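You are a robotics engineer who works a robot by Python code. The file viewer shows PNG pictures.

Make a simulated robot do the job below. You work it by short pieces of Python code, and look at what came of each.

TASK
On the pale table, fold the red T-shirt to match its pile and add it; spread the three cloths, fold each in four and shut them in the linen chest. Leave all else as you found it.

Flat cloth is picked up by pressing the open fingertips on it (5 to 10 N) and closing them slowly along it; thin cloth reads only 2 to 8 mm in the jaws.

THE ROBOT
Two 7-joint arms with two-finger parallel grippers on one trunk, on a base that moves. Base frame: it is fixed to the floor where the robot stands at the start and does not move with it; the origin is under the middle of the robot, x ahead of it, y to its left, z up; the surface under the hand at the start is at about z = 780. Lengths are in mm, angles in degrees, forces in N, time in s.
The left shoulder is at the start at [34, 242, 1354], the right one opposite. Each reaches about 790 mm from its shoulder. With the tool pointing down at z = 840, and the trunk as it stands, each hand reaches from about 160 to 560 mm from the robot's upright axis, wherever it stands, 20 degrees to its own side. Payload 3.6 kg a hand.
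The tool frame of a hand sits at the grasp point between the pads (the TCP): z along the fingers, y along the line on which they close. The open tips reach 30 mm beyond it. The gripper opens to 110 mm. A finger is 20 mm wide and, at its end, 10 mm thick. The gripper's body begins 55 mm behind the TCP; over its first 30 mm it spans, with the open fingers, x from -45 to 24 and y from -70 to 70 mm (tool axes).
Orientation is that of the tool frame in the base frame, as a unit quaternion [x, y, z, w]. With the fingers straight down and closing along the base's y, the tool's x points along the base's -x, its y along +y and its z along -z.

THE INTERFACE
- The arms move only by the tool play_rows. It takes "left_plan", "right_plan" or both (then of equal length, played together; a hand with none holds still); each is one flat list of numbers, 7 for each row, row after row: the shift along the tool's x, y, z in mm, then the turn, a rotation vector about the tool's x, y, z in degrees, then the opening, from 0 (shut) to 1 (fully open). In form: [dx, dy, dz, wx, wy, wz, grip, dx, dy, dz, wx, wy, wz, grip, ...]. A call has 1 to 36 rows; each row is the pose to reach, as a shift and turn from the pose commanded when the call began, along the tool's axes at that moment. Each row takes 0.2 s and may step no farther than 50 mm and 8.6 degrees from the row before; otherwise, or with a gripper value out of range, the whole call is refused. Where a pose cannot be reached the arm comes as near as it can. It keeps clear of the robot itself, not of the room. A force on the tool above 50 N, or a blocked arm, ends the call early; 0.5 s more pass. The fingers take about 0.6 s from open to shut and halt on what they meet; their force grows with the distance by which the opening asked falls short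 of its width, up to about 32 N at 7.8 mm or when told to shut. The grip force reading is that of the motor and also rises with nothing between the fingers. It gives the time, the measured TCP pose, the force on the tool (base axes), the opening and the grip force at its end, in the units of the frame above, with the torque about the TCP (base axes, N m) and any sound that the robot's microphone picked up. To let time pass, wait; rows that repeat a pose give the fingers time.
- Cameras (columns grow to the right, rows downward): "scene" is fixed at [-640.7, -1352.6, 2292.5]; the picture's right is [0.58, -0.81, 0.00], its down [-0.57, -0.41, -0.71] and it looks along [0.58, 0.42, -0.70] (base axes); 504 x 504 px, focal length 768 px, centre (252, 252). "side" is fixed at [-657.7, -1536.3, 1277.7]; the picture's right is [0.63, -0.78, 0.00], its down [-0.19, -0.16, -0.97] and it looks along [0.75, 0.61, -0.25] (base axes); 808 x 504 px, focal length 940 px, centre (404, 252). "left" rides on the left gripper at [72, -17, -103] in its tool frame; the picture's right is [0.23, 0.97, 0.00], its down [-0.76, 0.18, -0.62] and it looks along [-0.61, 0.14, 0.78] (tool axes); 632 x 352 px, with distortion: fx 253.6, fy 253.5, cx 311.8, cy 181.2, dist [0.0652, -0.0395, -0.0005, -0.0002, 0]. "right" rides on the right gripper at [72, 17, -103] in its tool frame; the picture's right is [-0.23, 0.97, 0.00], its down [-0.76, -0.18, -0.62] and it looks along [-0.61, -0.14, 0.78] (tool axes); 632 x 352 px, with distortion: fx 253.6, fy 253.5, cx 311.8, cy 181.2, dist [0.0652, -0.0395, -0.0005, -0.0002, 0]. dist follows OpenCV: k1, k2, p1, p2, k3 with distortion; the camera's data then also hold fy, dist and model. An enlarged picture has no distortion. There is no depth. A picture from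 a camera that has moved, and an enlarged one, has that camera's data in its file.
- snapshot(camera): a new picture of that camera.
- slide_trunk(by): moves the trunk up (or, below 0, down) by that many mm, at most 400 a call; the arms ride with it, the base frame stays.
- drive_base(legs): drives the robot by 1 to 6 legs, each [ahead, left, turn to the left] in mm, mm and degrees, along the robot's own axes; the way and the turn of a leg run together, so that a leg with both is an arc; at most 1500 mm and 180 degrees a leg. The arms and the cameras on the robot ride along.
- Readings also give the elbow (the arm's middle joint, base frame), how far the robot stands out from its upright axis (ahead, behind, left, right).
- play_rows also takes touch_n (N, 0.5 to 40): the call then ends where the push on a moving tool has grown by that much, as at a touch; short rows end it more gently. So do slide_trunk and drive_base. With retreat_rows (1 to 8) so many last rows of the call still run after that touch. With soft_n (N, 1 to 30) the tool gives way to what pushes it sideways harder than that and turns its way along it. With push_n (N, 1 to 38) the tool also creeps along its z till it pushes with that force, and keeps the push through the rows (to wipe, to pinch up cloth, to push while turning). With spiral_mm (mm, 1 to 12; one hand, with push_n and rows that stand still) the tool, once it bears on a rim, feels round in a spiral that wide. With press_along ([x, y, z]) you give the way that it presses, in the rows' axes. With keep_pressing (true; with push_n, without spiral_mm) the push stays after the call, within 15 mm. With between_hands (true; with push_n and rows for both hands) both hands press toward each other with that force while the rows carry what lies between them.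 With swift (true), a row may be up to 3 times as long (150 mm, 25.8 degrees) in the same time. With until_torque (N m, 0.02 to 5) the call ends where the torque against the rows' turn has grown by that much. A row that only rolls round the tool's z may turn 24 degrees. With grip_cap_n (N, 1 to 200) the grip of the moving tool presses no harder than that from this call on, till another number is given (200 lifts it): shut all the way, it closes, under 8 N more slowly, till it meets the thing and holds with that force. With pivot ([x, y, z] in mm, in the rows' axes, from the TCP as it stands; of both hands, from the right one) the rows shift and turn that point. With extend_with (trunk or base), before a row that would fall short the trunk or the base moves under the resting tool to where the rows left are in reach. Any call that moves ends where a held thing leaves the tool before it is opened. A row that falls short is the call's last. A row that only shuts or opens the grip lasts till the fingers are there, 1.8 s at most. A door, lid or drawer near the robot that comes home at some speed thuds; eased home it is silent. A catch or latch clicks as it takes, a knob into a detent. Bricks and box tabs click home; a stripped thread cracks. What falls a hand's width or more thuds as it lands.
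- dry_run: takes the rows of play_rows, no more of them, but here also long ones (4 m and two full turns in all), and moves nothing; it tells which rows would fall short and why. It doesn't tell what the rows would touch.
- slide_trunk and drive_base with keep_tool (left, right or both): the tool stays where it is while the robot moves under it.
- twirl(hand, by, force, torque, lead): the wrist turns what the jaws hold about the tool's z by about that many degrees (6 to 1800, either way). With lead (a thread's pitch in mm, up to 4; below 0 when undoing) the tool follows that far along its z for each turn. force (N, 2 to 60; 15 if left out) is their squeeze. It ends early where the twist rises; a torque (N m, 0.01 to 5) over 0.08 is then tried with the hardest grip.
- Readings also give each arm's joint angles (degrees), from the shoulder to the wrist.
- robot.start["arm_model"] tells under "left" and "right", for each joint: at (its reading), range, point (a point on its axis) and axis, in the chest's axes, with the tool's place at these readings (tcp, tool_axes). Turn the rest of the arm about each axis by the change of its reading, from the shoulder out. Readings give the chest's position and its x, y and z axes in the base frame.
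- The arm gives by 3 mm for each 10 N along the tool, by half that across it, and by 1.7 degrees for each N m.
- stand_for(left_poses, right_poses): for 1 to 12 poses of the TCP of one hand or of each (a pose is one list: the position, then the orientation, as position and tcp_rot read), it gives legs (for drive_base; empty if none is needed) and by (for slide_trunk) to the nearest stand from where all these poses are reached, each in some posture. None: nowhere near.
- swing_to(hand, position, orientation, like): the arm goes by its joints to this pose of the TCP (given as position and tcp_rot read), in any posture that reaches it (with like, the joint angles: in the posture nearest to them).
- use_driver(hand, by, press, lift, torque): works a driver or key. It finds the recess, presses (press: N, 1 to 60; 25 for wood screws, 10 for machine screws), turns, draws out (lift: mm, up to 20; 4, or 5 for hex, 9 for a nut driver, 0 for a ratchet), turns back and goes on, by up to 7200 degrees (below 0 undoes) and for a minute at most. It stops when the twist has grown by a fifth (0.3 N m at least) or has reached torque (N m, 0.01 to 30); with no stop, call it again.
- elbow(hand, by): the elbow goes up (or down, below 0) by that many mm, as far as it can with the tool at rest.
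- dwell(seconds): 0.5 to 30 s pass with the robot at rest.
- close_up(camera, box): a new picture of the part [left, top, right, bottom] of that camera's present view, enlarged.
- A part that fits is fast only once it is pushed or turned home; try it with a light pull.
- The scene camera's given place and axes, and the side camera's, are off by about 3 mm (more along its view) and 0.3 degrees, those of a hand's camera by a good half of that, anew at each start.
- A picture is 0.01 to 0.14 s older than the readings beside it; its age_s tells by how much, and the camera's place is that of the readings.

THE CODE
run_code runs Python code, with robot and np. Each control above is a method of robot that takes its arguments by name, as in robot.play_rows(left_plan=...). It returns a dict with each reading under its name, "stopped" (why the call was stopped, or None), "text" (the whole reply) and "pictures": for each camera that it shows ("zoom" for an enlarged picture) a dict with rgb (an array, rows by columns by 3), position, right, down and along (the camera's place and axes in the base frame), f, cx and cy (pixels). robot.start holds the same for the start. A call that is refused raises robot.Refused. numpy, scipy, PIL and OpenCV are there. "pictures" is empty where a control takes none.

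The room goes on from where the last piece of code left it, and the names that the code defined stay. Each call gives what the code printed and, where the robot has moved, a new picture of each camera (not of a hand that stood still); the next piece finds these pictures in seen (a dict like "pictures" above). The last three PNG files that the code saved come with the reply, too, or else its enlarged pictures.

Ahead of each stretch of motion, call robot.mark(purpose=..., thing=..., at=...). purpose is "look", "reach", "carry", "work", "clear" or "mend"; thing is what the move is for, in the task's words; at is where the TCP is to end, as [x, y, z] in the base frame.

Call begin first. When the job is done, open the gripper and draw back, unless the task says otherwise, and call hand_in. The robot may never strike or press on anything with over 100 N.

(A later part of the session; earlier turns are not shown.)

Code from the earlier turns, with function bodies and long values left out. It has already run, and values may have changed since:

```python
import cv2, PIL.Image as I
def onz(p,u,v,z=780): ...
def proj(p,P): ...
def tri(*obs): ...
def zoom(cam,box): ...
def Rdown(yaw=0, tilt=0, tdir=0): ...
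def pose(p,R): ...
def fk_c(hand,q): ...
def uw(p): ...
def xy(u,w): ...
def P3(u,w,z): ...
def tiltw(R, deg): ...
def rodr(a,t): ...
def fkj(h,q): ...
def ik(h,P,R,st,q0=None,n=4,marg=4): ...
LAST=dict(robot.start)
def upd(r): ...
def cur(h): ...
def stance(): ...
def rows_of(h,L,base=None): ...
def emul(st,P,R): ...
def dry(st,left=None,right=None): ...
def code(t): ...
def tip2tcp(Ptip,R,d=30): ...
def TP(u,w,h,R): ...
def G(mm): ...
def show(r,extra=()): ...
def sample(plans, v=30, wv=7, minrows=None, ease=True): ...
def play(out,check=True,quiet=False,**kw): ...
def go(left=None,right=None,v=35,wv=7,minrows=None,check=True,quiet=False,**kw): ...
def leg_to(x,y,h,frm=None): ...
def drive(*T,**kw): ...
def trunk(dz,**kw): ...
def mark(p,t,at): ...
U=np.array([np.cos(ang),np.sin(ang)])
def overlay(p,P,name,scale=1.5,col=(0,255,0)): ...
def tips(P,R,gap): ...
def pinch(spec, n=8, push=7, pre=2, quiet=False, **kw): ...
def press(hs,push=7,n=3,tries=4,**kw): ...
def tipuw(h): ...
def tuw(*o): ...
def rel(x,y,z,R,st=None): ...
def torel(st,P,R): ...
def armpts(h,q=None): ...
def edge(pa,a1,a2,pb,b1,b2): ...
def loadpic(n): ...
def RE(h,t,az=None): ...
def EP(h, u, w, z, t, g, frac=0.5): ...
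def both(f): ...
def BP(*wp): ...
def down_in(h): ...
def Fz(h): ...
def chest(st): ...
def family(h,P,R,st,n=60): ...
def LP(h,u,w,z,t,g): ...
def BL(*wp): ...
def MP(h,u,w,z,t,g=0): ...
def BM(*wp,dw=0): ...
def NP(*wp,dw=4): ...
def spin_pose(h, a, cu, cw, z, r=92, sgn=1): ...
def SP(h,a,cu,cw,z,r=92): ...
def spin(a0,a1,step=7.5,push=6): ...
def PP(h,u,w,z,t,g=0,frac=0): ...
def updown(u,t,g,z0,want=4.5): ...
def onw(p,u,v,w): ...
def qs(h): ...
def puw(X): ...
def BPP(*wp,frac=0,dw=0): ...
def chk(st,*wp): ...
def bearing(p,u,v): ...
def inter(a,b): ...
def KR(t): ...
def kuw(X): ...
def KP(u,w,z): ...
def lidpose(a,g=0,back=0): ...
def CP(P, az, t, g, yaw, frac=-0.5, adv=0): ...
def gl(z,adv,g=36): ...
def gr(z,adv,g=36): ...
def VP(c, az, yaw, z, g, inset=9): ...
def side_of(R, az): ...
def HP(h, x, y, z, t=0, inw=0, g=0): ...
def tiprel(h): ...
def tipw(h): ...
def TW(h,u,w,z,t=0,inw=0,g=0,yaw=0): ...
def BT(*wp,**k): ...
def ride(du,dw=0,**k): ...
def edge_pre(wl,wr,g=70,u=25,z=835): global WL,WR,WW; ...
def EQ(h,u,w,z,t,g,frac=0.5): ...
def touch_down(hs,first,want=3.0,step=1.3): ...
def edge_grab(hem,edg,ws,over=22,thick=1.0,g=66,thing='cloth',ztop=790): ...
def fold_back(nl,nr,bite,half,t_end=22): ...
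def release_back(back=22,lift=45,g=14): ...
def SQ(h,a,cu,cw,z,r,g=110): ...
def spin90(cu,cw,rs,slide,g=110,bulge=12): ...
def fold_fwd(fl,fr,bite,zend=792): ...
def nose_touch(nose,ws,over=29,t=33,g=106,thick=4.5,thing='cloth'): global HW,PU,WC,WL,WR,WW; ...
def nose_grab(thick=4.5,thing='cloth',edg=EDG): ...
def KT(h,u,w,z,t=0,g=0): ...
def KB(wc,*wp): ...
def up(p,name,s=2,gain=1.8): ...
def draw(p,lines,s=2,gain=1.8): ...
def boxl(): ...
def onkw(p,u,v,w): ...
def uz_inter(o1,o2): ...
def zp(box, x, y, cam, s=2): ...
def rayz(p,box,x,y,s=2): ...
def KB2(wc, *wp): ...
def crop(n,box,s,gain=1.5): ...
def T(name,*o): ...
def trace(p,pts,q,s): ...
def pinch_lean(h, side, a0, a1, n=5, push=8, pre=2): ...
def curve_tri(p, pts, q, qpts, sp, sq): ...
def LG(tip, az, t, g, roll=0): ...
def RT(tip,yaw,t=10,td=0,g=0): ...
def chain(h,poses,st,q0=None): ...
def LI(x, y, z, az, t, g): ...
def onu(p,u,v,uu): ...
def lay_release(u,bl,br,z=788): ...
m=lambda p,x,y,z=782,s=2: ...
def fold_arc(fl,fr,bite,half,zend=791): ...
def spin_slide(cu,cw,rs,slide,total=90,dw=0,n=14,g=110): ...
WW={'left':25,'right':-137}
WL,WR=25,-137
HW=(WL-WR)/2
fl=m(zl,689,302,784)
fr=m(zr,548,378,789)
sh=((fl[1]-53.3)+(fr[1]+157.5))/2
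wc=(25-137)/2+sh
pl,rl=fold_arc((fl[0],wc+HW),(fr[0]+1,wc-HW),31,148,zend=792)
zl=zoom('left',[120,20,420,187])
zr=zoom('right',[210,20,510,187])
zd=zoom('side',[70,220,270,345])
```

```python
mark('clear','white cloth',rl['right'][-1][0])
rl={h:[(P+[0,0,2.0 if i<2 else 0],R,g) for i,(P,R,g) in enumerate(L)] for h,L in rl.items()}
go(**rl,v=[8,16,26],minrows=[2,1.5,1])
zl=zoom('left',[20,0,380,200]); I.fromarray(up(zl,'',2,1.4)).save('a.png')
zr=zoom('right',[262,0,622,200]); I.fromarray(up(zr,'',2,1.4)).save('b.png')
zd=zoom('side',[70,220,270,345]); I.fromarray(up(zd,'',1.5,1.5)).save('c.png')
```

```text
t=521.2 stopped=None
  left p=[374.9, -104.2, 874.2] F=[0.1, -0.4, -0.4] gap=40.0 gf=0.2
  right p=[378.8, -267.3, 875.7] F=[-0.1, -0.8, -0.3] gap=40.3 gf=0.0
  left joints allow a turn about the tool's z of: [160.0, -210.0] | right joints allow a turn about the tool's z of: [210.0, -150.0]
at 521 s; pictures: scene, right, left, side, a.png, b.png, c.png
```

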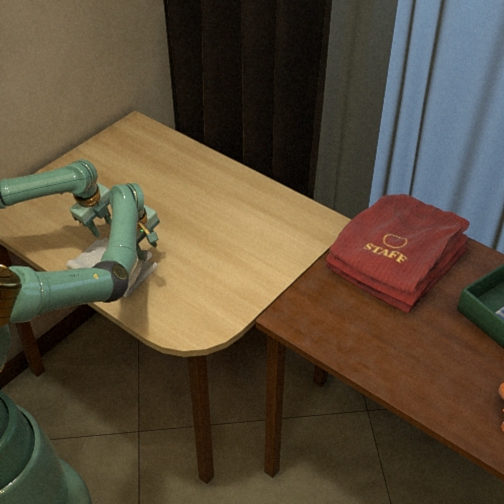

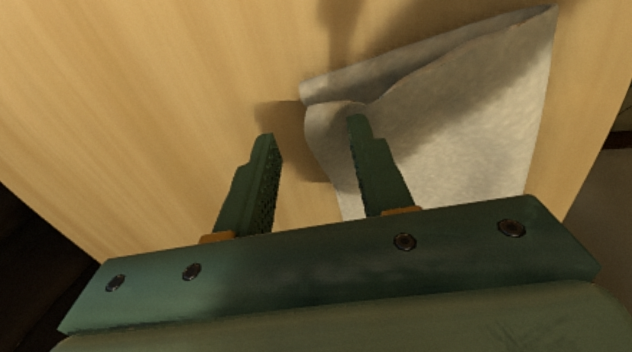

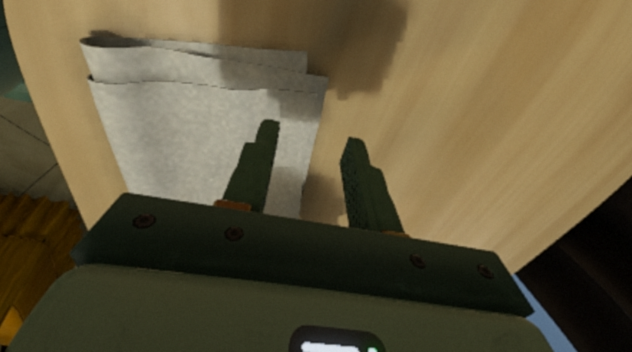

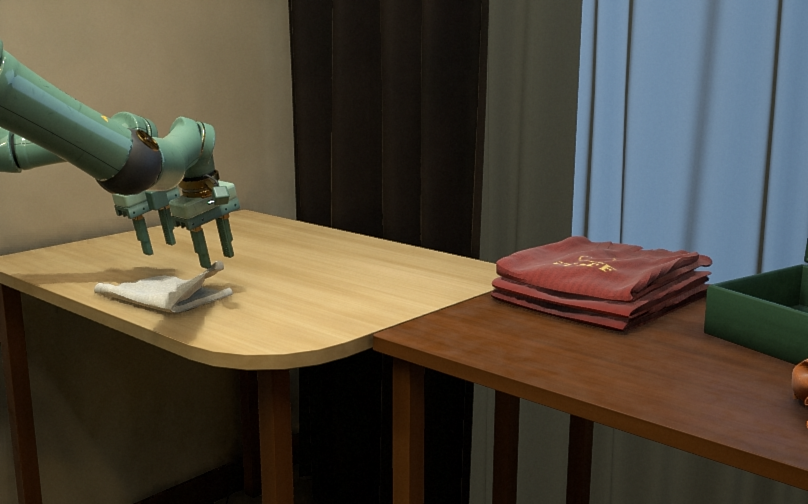

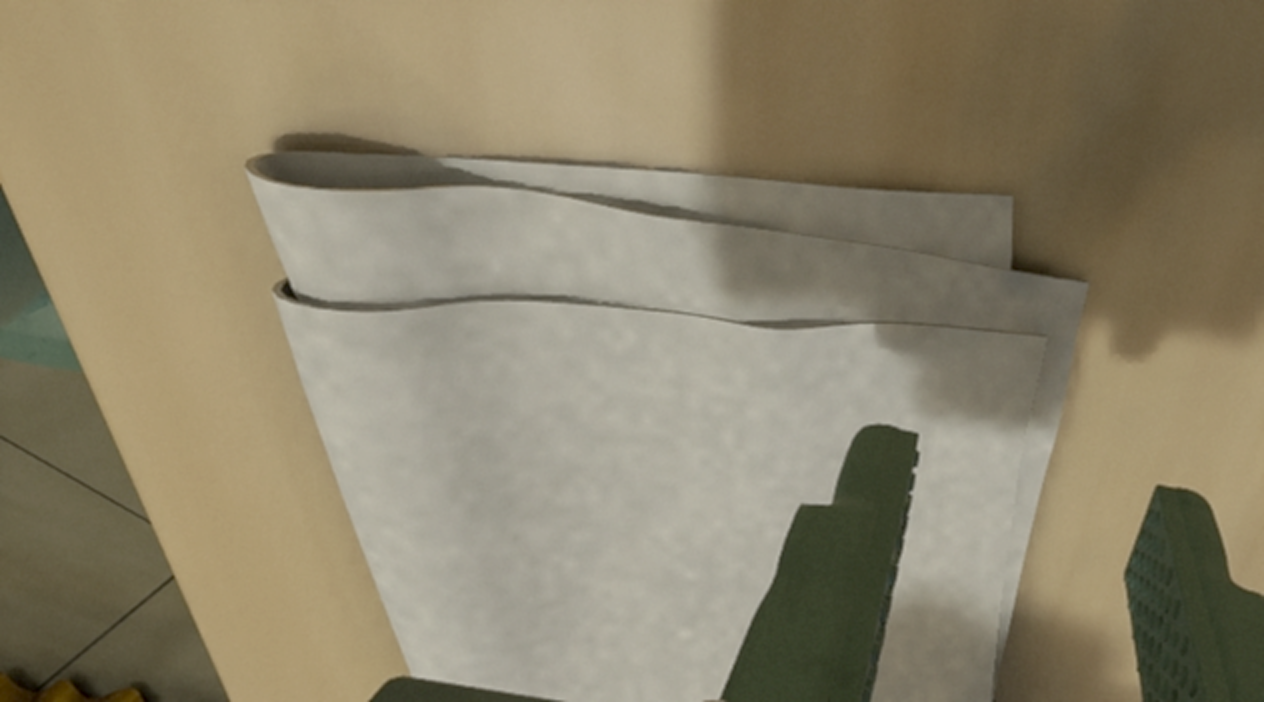

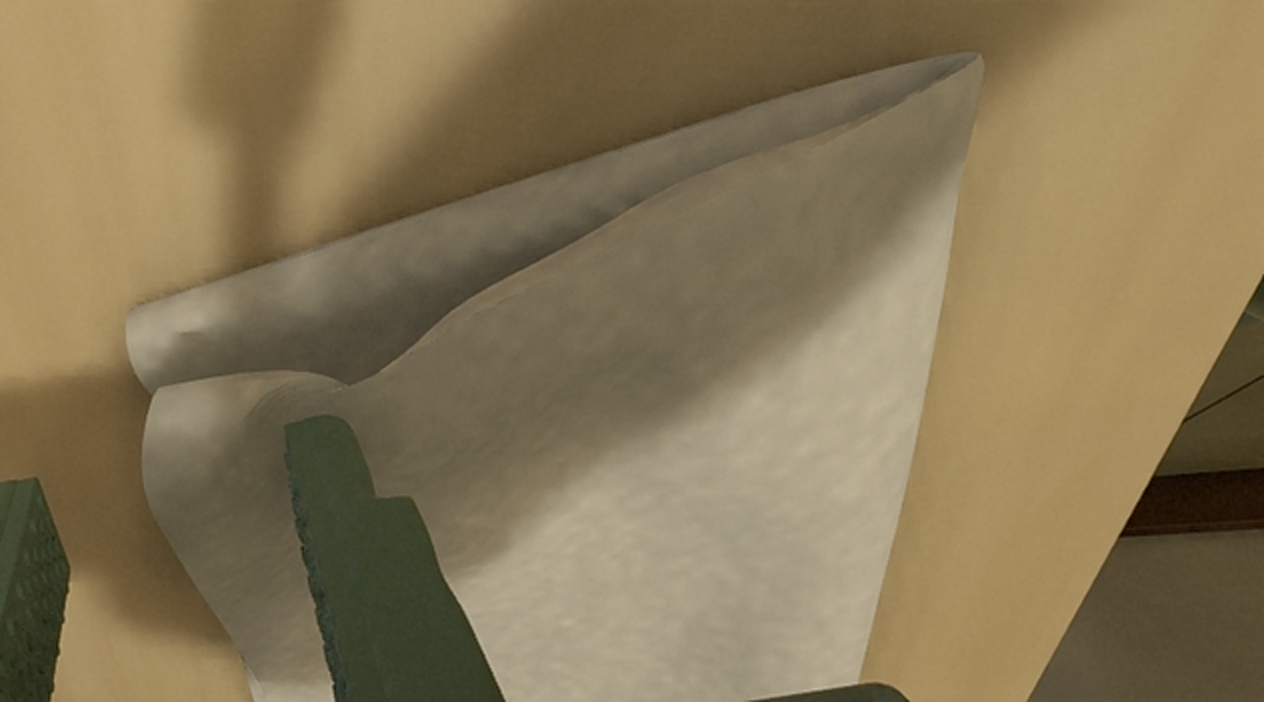

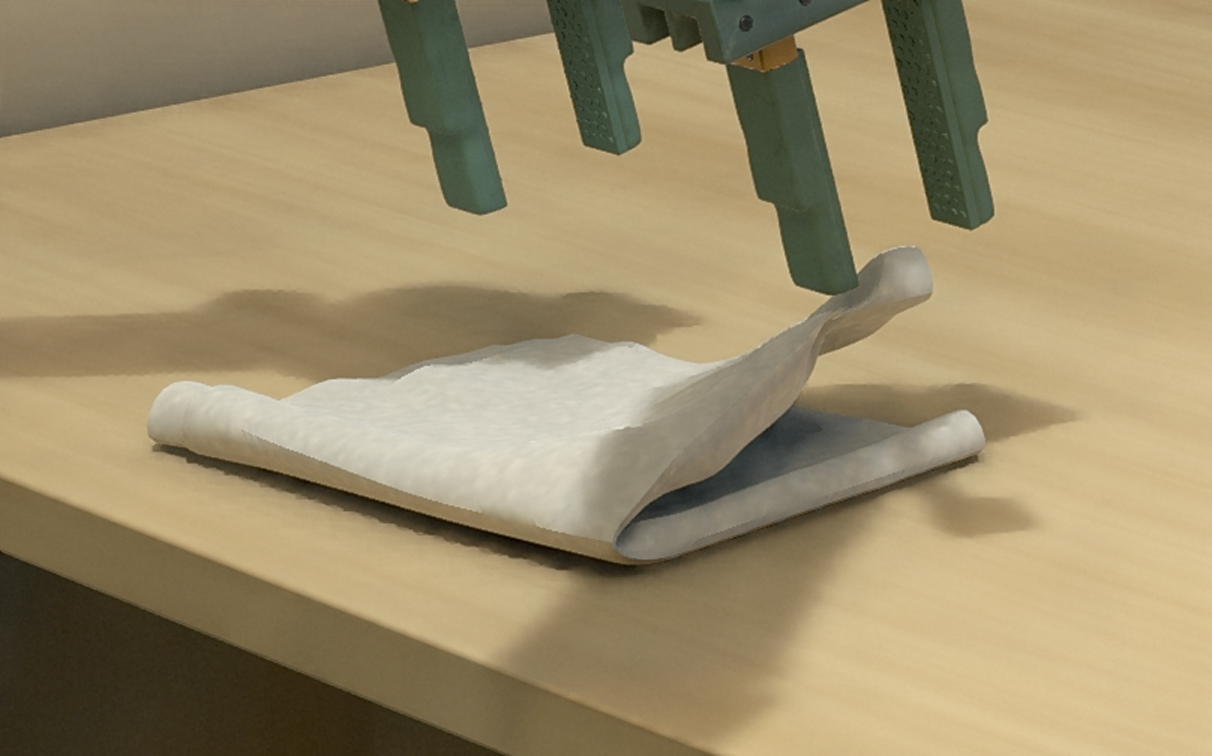

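```python
print('L lower',m(zl,1012,197,784),'L top inner',m(zl,1087,282,786),'L top outer',m(zl,1046,337,788),'nose inner',m(zl,247,165,792),'nose outer',m(zl,274,290,792))
print('R lower',m(zr,130,315,789),'R nose',m(zr,982,58,790))
print('R top',tuw((zr,160/2,388/2),(zd,930/1.5,275/1.5)), tipuw('right'))
robot.dwell(seconds=1.0)
zd2=zoom('side',[150,240,270,320]); I.fromarray(up(zd2,'',1.5,1.5)).save('c.png')
zs=zoom('scene',[50,220,180,320]); I.fromarray(up(zs,'',1.8,1.5)).save('b.png')
```

```text
L lower [170.   64.2] L top inner [189.5  51.2] L top outer [182.9  38.7] nose inner [42.1 47.1] nose outer [40.8 26.5]
R lower [ 197.5 -145.3] R nose [  50.  -162.9]
R top (array([ 176.1, -151.5,  847.5]), array([0.1, 0.1])) [ 180.2 -130.7   63.4]
at 522 s; pictures: scene, side, c.png, b.png
```

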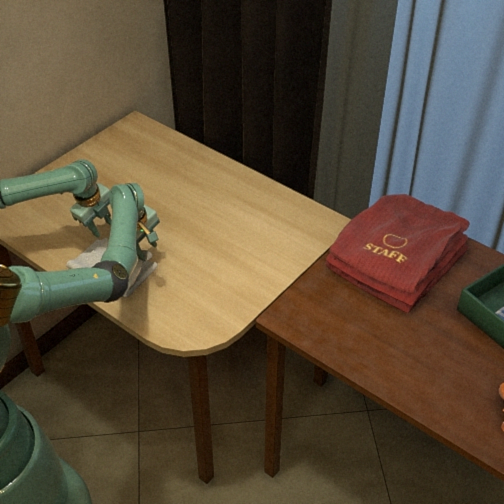

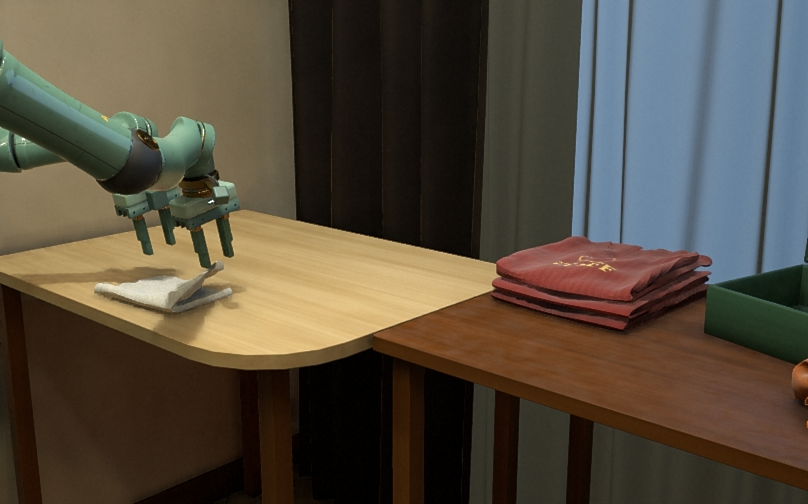

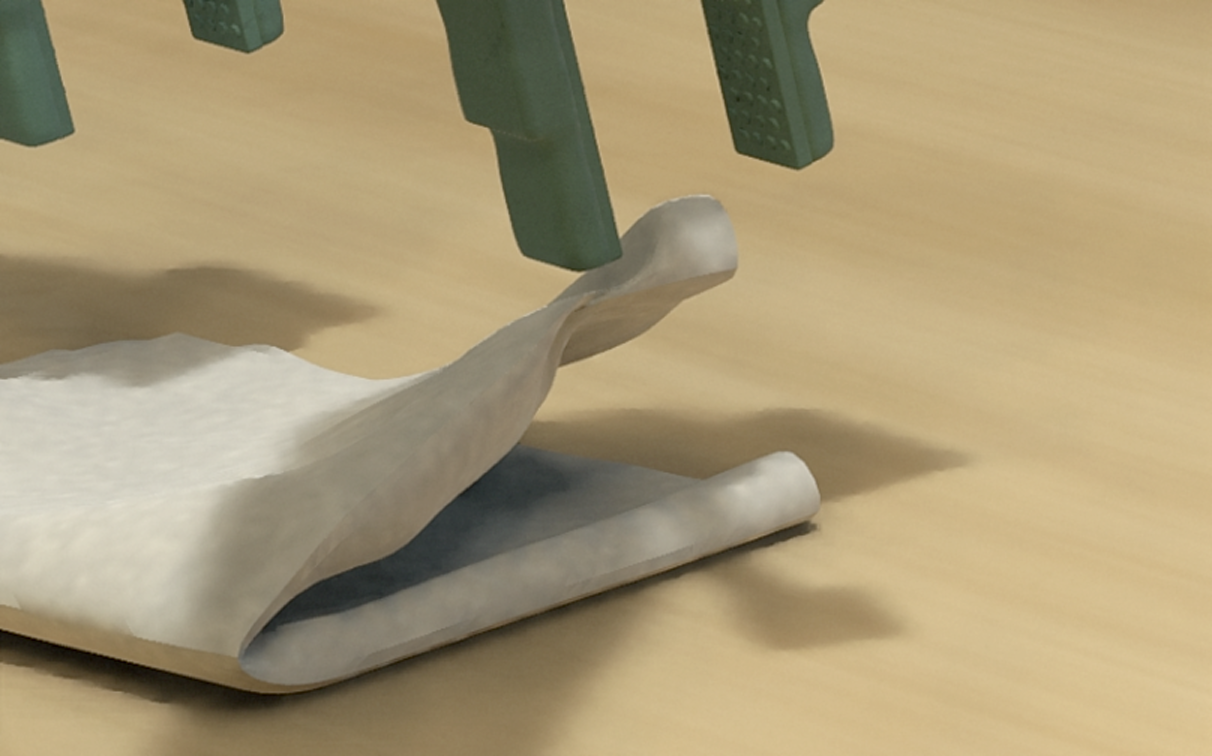

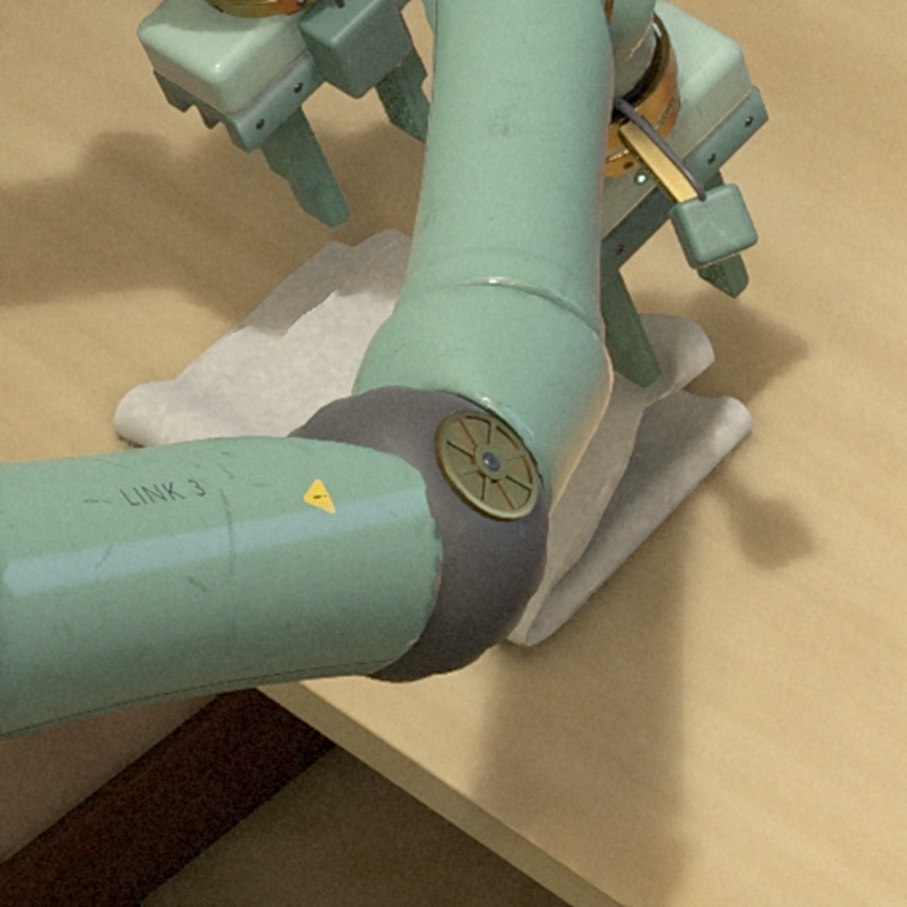

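```python
mark('mend','white cloth, top half 19 mm too far',EQ('left',46,12,794,33,106)[0])
p,R=cur('right')
PL=[EQ('left',120,22,880,18,80),EQ('left',66,13,862,30,106),EQ('left',62,12,822,33,106),EQ('left',64,12,794,33,106)]
PR=[(p+np.r_[U,0]*-22+[0,0,42],R,G(70)),EQ('right',80,-148,905,27,106),EQ('right',72,-151,865,33,106),EQ('right',70,-151,845,33,106)]
go(left=PL,right=PR,v=[28,30,22,12],quiet=True)
zd=zoom('side',[60,220,260,345]); I.fromarray(up(zd,'',1.5,1.5)).save('c.png')
zl=zoom('left',[280,50,540,195]); I.fromarray(up(zl,'',2,1.4)).save('a.png')
print(LAST['left_wrist_force'])
```

```text
[0.3, -1.1, 0.7]
at 525 s; pictures: scene, right, left, side, c.png, a.png
```

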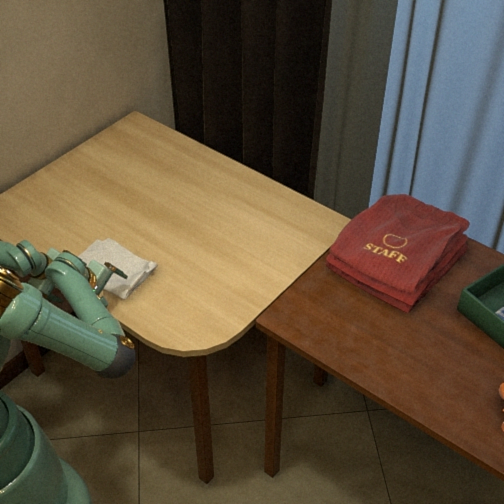

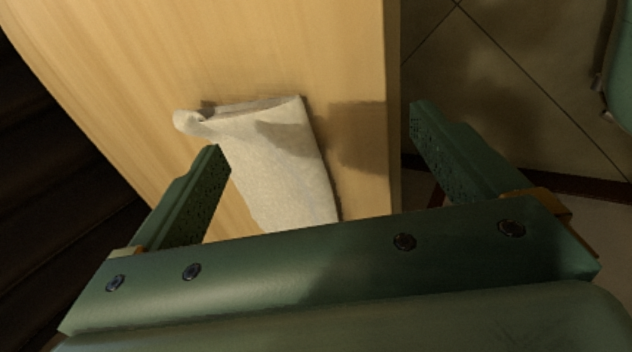

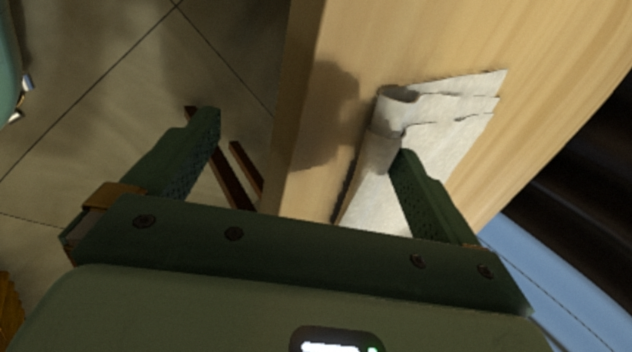

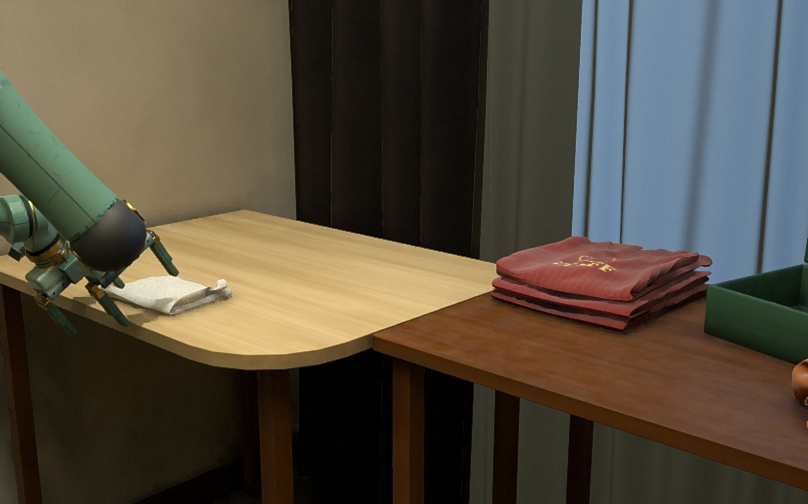

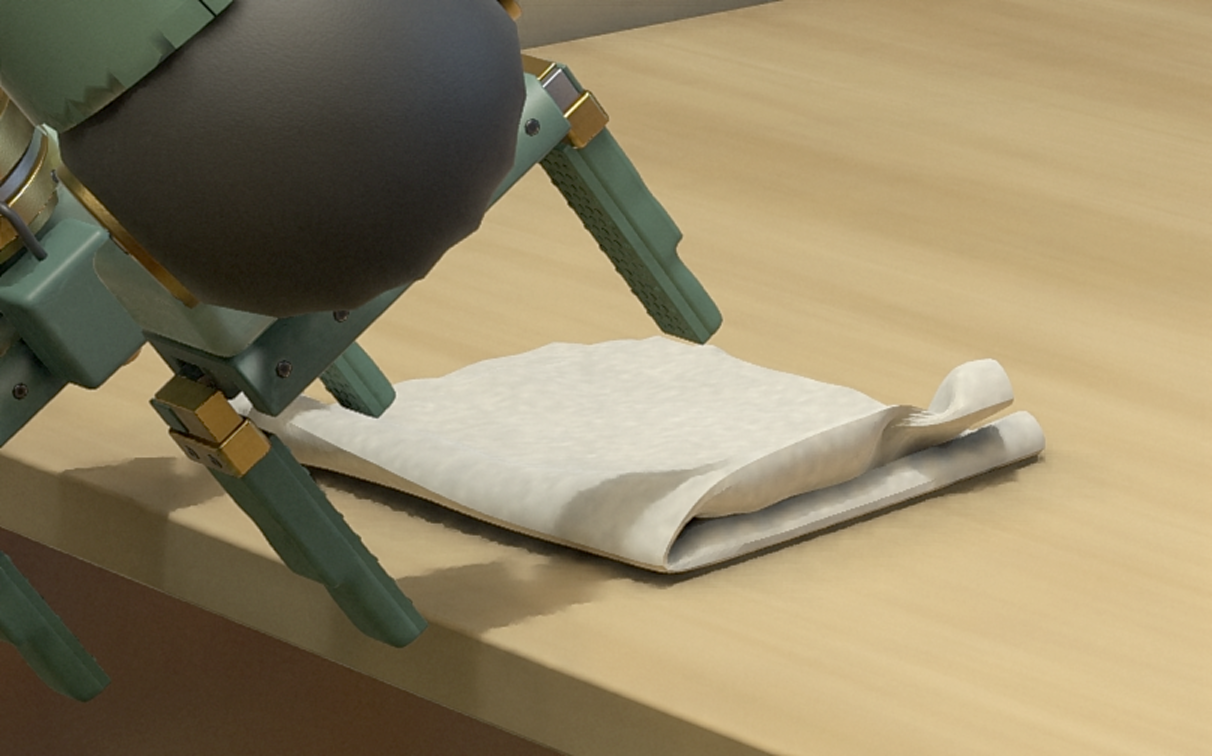

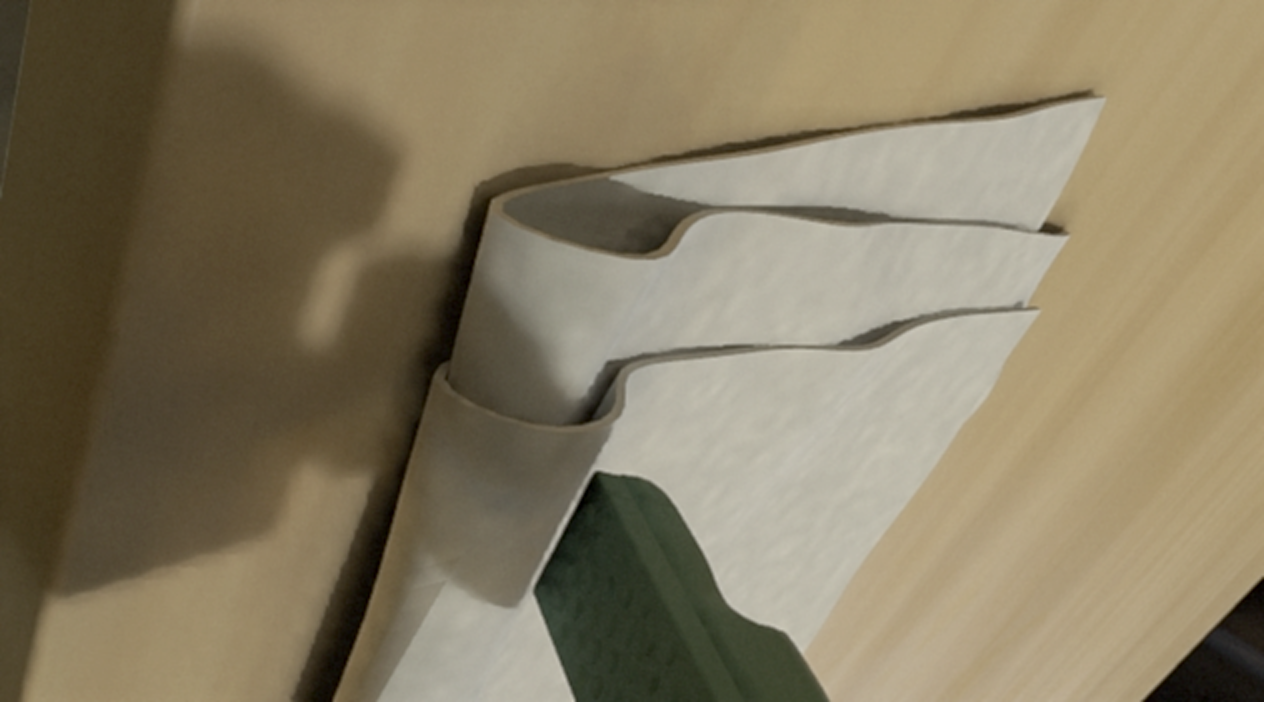

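```python
print('before',m(zl,1104,98,784),m(zl,1068,235,786),m(zl,1039,309,788),'nose',m(zl,493,203,787),m(zl,440,368,787))
go(left=[EQ('left',47,13,793,33,106)],v=6,quiet=True)
zl=zoom('left',[280,50,540,195]); I.fromarray(up(zl,'',2,1.4)).save('a.png')
zr=zoom('right',[150,60,350,171]); I.fromarray(up(zr,'',2,1.4)).save('b.png')
```

```text
before [166.8  64.4] [182.7  43.5] [186.4  30.9] nose [36.2 48.9] [38.4 30.3]
at 527 s; pictures: scene, left, side, a.png, b.png
```

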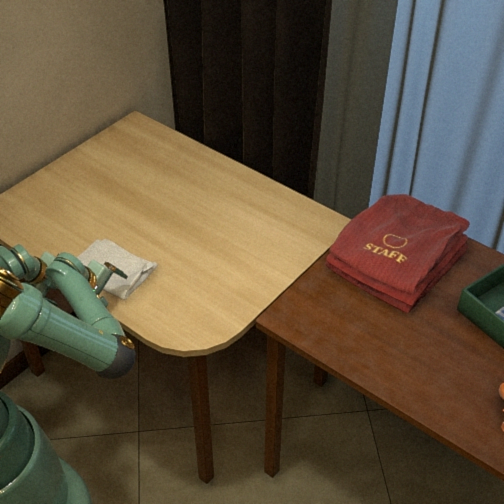

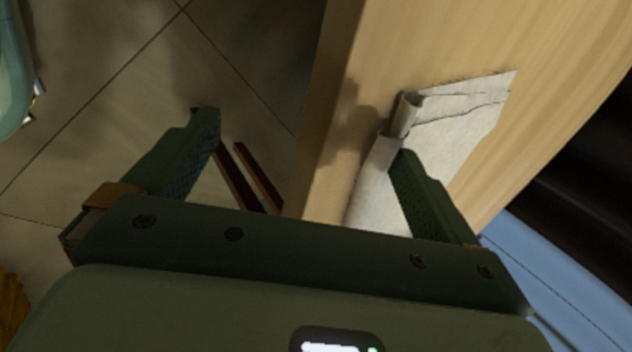

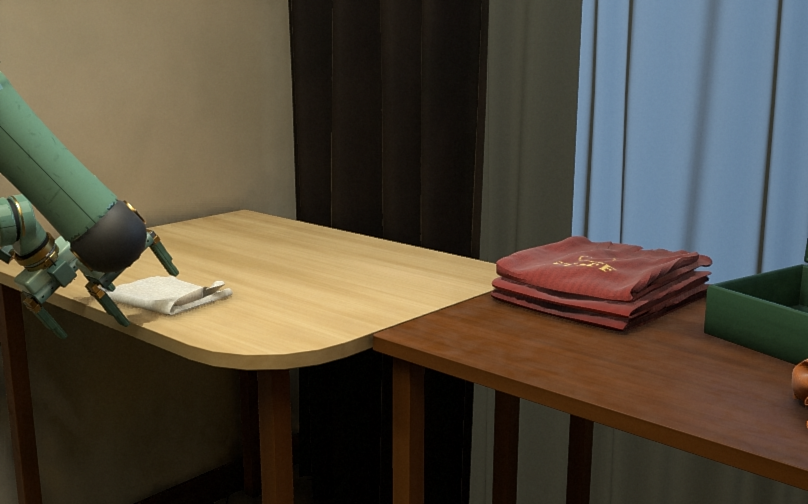

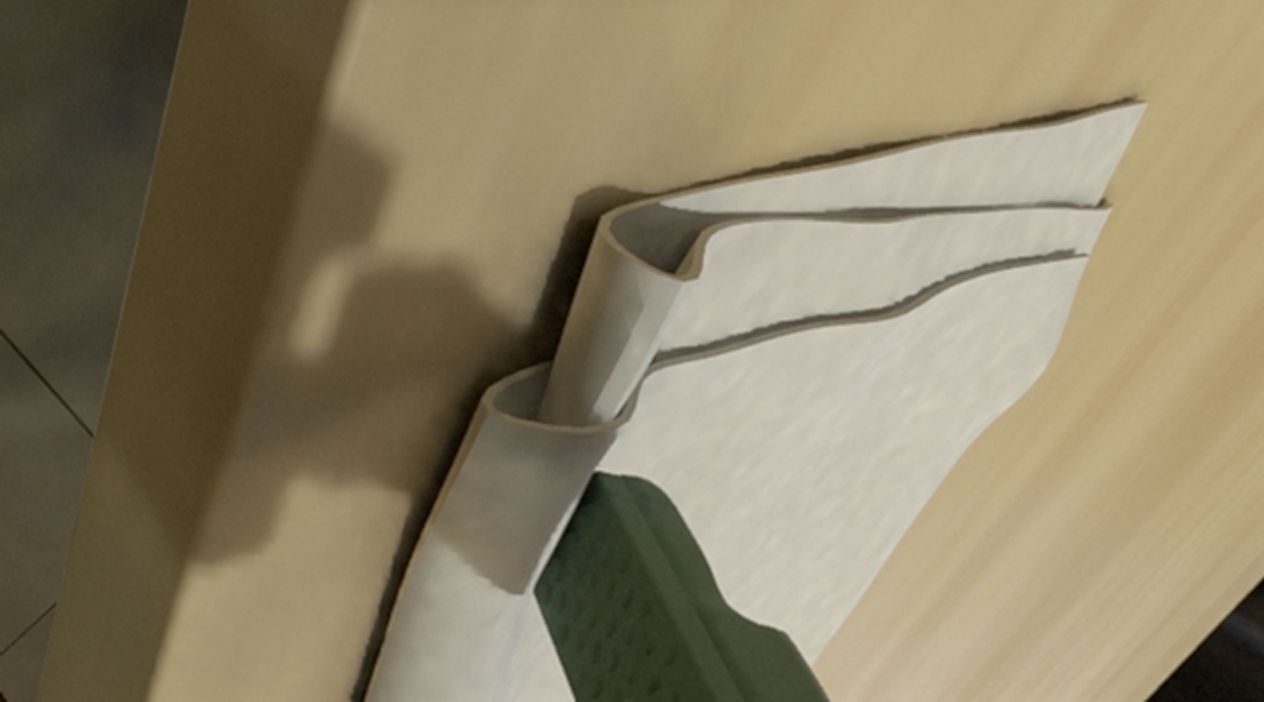

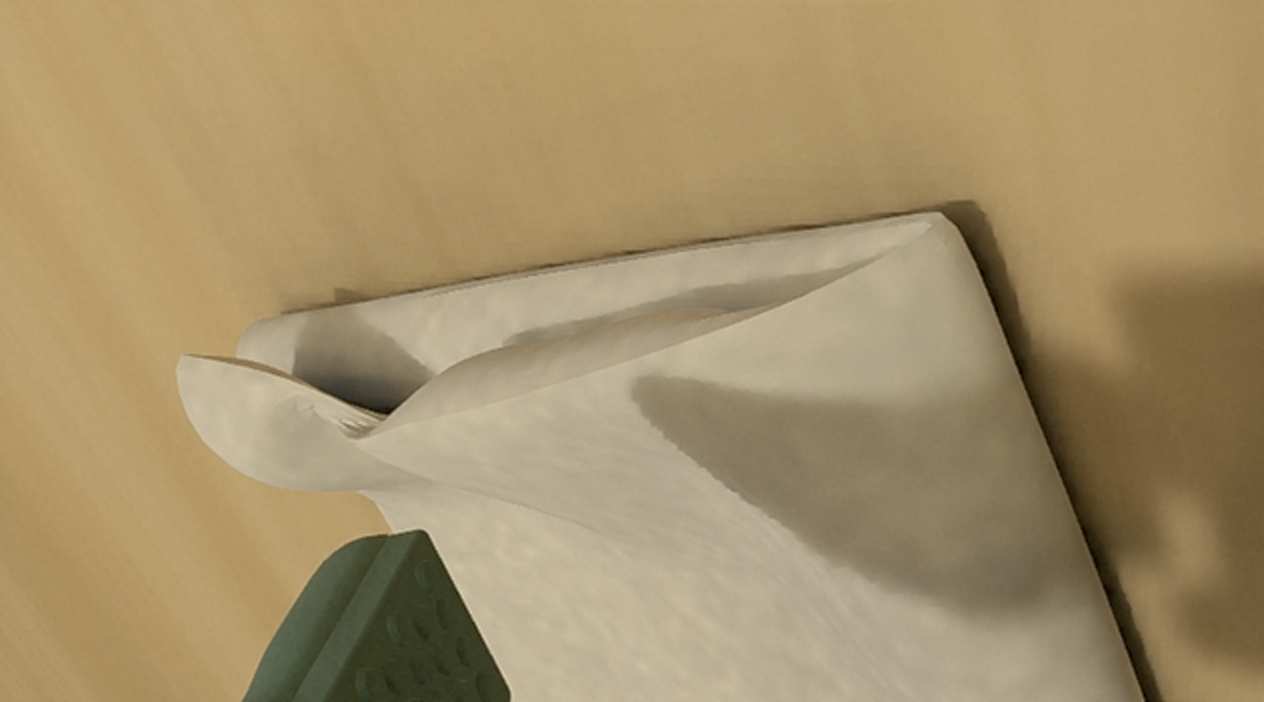

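```python
print('after',m(zl,1146,103,784),m(zl,1111,207,786),m(zl,1088,255,788),'nose',m(zl,603,220,787),m(zl,487,395,787),m(zl,400,590,787))
print('R nose',m(zr,945,220,786),m(zr,1040,420,787),m(zr,1140,690,787),'R far lower',m(zr,240,335,790))
nl=m(zl,450,470,787)[0]; nr=m(zr,1000,330,787)[0]; print(nl,nr)
WW={'left':17,'right':-143}; WL,WR=17,-143; WC=(WL+WR)/2; HW=(WL-WR)/2
PU={'left':nl+38,'right':min(nr+36,80)}
mark('reach','folded white cloth',EQ('right',PU['right'],WR,786,33,106)[0])
go(left=[EQ('left',52,15,806,33,106),EQ('left',PU['left']-2,WL,805,33,106),EQ('left',PU['left'],WL,793,33,106)],
   right=[EQ('right',PU['right']-9,-147,828,33,106),EQ('right',PU['right']-4,WR,808,33,106),EQ('right',PU['right'],WR,793,33,106)],v=[14,14,10],quiet=True)
touch_down(list(WW),781.0+4.5-793)
zl=zoom('left',[280,50,540,195]); I.fromarray(up(zl,'',2,1.4)).save('a.png')
zr=zoom('right',[90,60,350,205]); I.fromarray(up(zr,'',2,1.4)).save('b.png')
```

```text
after [165.3  64.9] [174.1  48.8] [172.3  41.2] nose [35.8 49.1] [28.9 28.4] [28.4 -0. ]
R nose [  51.8 -163.7] [  44.8 -140.8] [  39.3 -103.2] R far lower [ 199.6 -144.4]
28.1 47.3
touch 3 {'left': 2.1, 'right': 2.6} [781.3, 780.4]
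at 531 s; pictures: scene, right, left, side, a.png, b.png
```

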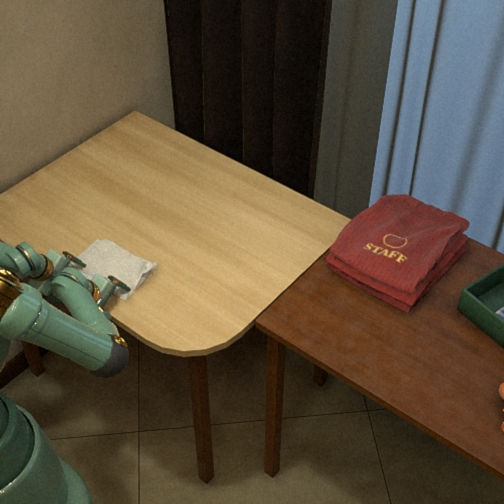

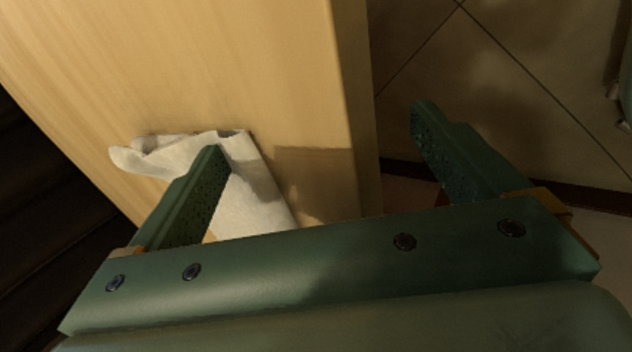

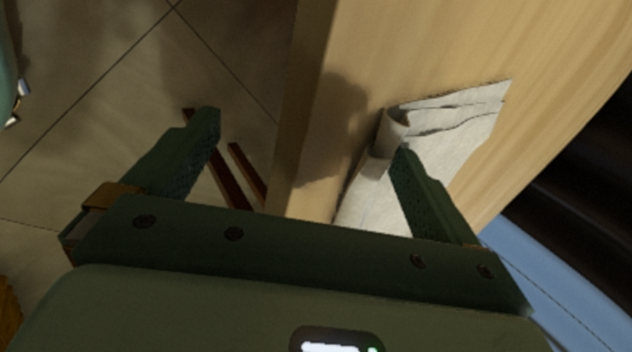

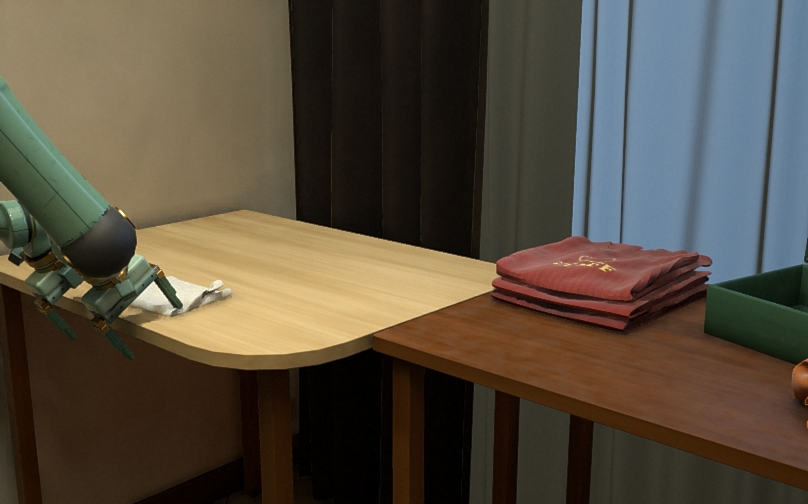

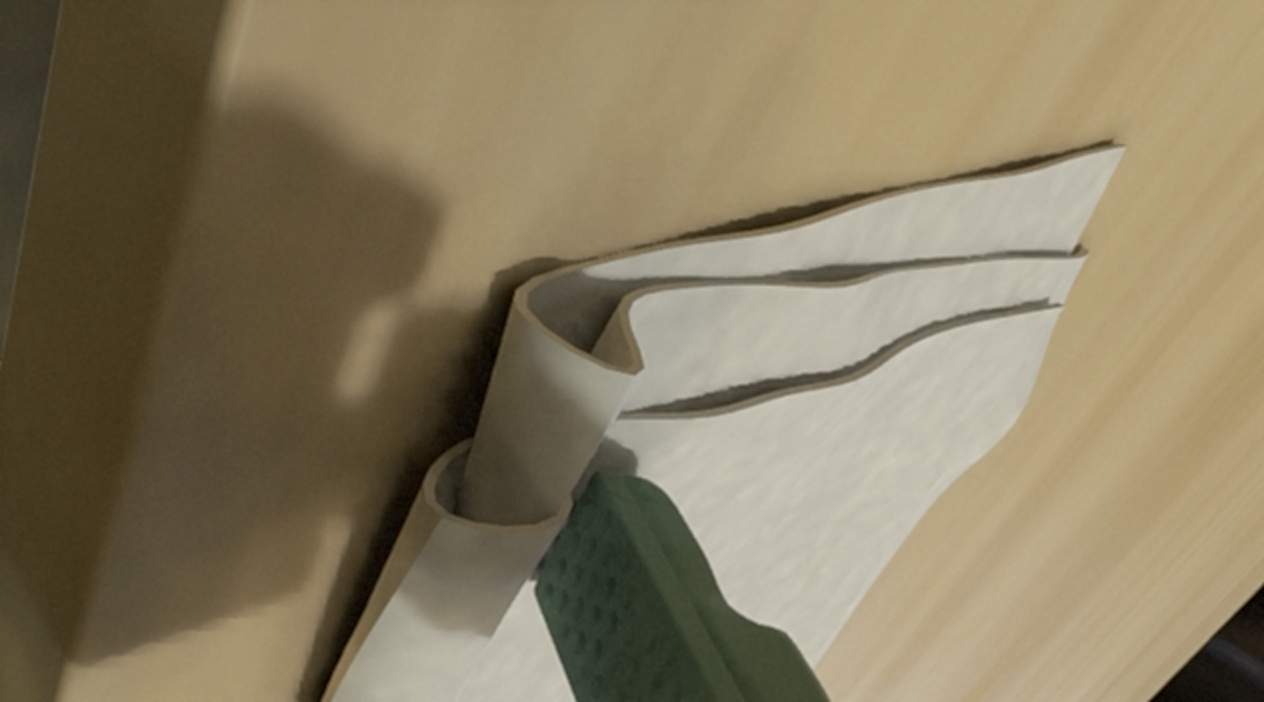

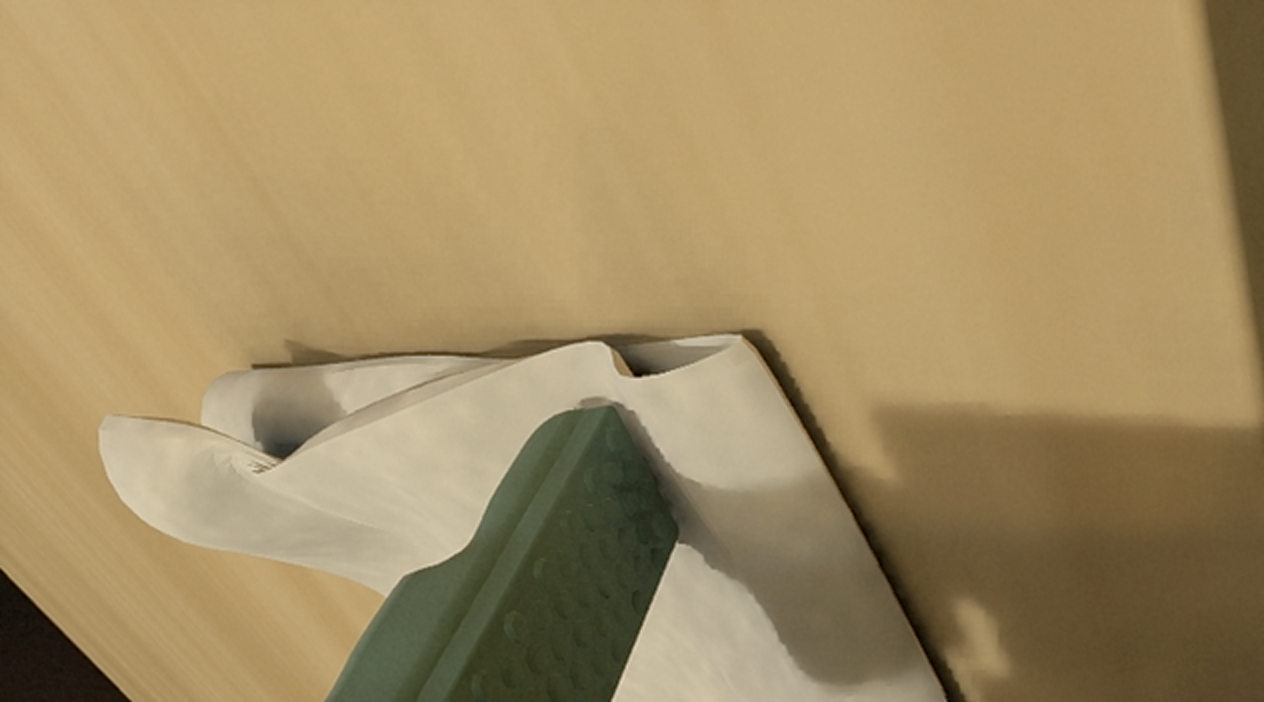

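```python
_sample=sample
def sample(plans,v=30,wv=7,minrows=None,ease=True):
    out=_sample(plans,v,wv,minrows,ease)
    return {h:[(P,R,(0 if g<G(5) else g)) for P,R,g in L] for h,L in out.items()}
nose_grab(thing='folded white cloth')
zl=zoom('left',[240,60,420,240]); zr=zoom('right',[220,60,400,240])
I.fromarray(np.hstack([up(zl,'',1.3,1.5),up(zr,'',1.3,1.5)])).save('a.png')
```

```text
t=535.4 stopped=None
  left p=[183.3, -109.5, 802.0] F=[1.9, -1.9, 5.2] gap=7.4 gf=23.7
  right p=[168.9, -269.0, 800.7] F=[-0.1, -1.8, 0.5] gap=9.6 gf=31.3
  left joints allow a turn about the tool's z of: [260.0, -180.0] | right joints allow a turn about the tool's z of: [200.0, -260.0]
at 535 s; pictures: scene, right, left, side, a.png
```

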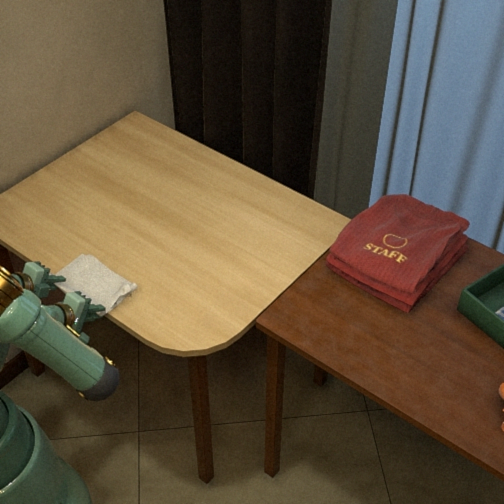

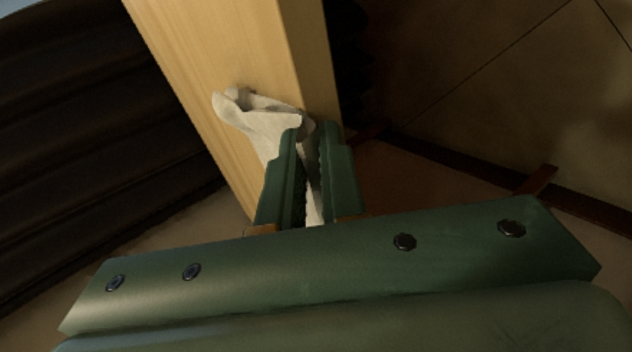

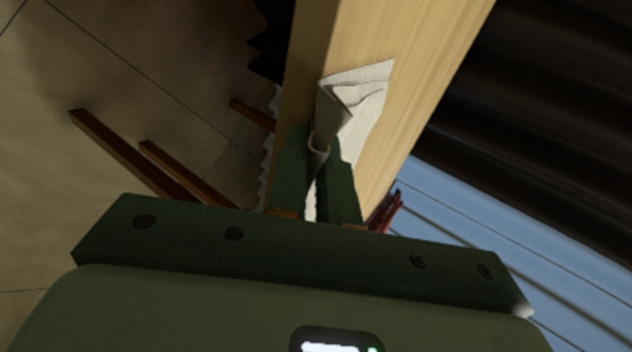

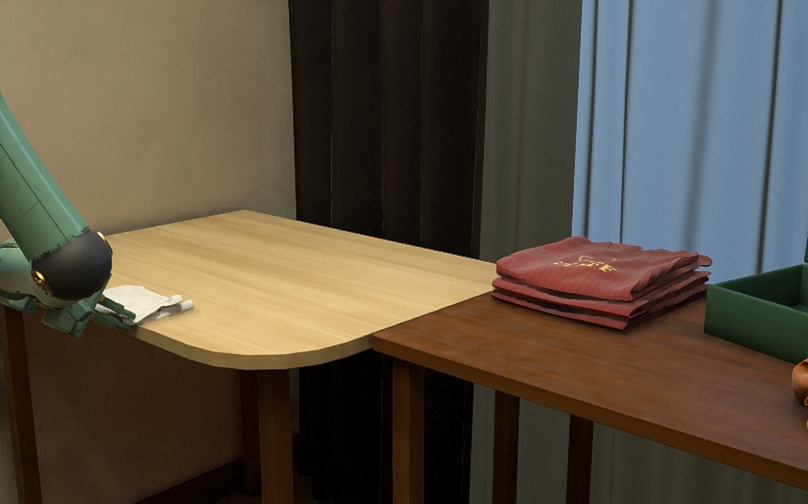

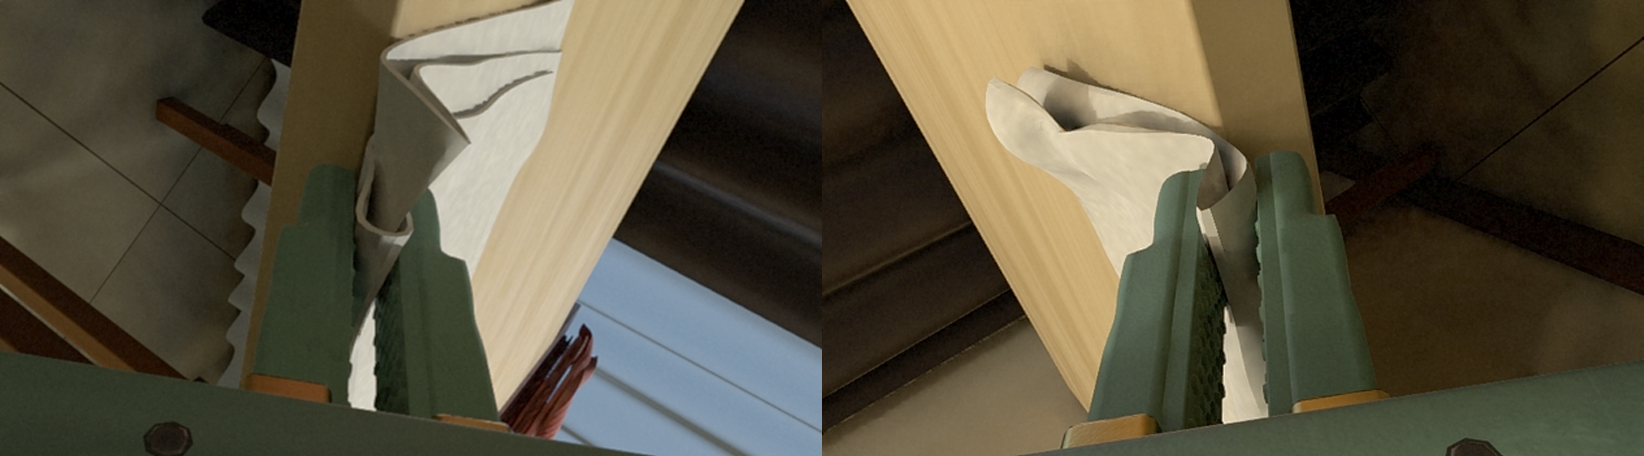

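```python
L_,R_=seen['left'],seen['right']
print('far L',uw(onz(L_,394,59,784)).round(0),tipuw('left'),'far R',uw(onz(R_,228,90,789)).round(0),tipuw('right'))
mark('carry','folded white cloth',KP(80,0,850))
go(**BT((8,830,45),(55,915,25),(75,1020,14)),v=[22,30,34])
z1=zoom('side',[40,110,260,290]); I.fromarray(up(z1,'',1.4,1.5)).save('a.png')
s1=zoom('scene',[30,170,150,290]); I.fromarray(up(s1,'',1.6,1.5)).save('b.png')
```

```text
far L [100.  54.] [-4.9 16.7  2. ] far R [ 106. -156.] [ -11.1 -143.1    0.4]
t=538.1 stopped=None
  left p=[282.4, -114.3, 1046.2] F=[-0.3, -1.2, 0.2] gap=7.0 gf=22.3
  right p=[273.0, -275.0, 1048.1] F=[0.0, -0.1, -0.2] gap=4.1 gf=31.9
  left joints allow a turn about the tool's z of: [210.0, -150.0] | right joints allow a turn about the tool's z of: [150.0, -210.0]
at 539 s; pictures: scene, right, left, side, a.png, b.png
```

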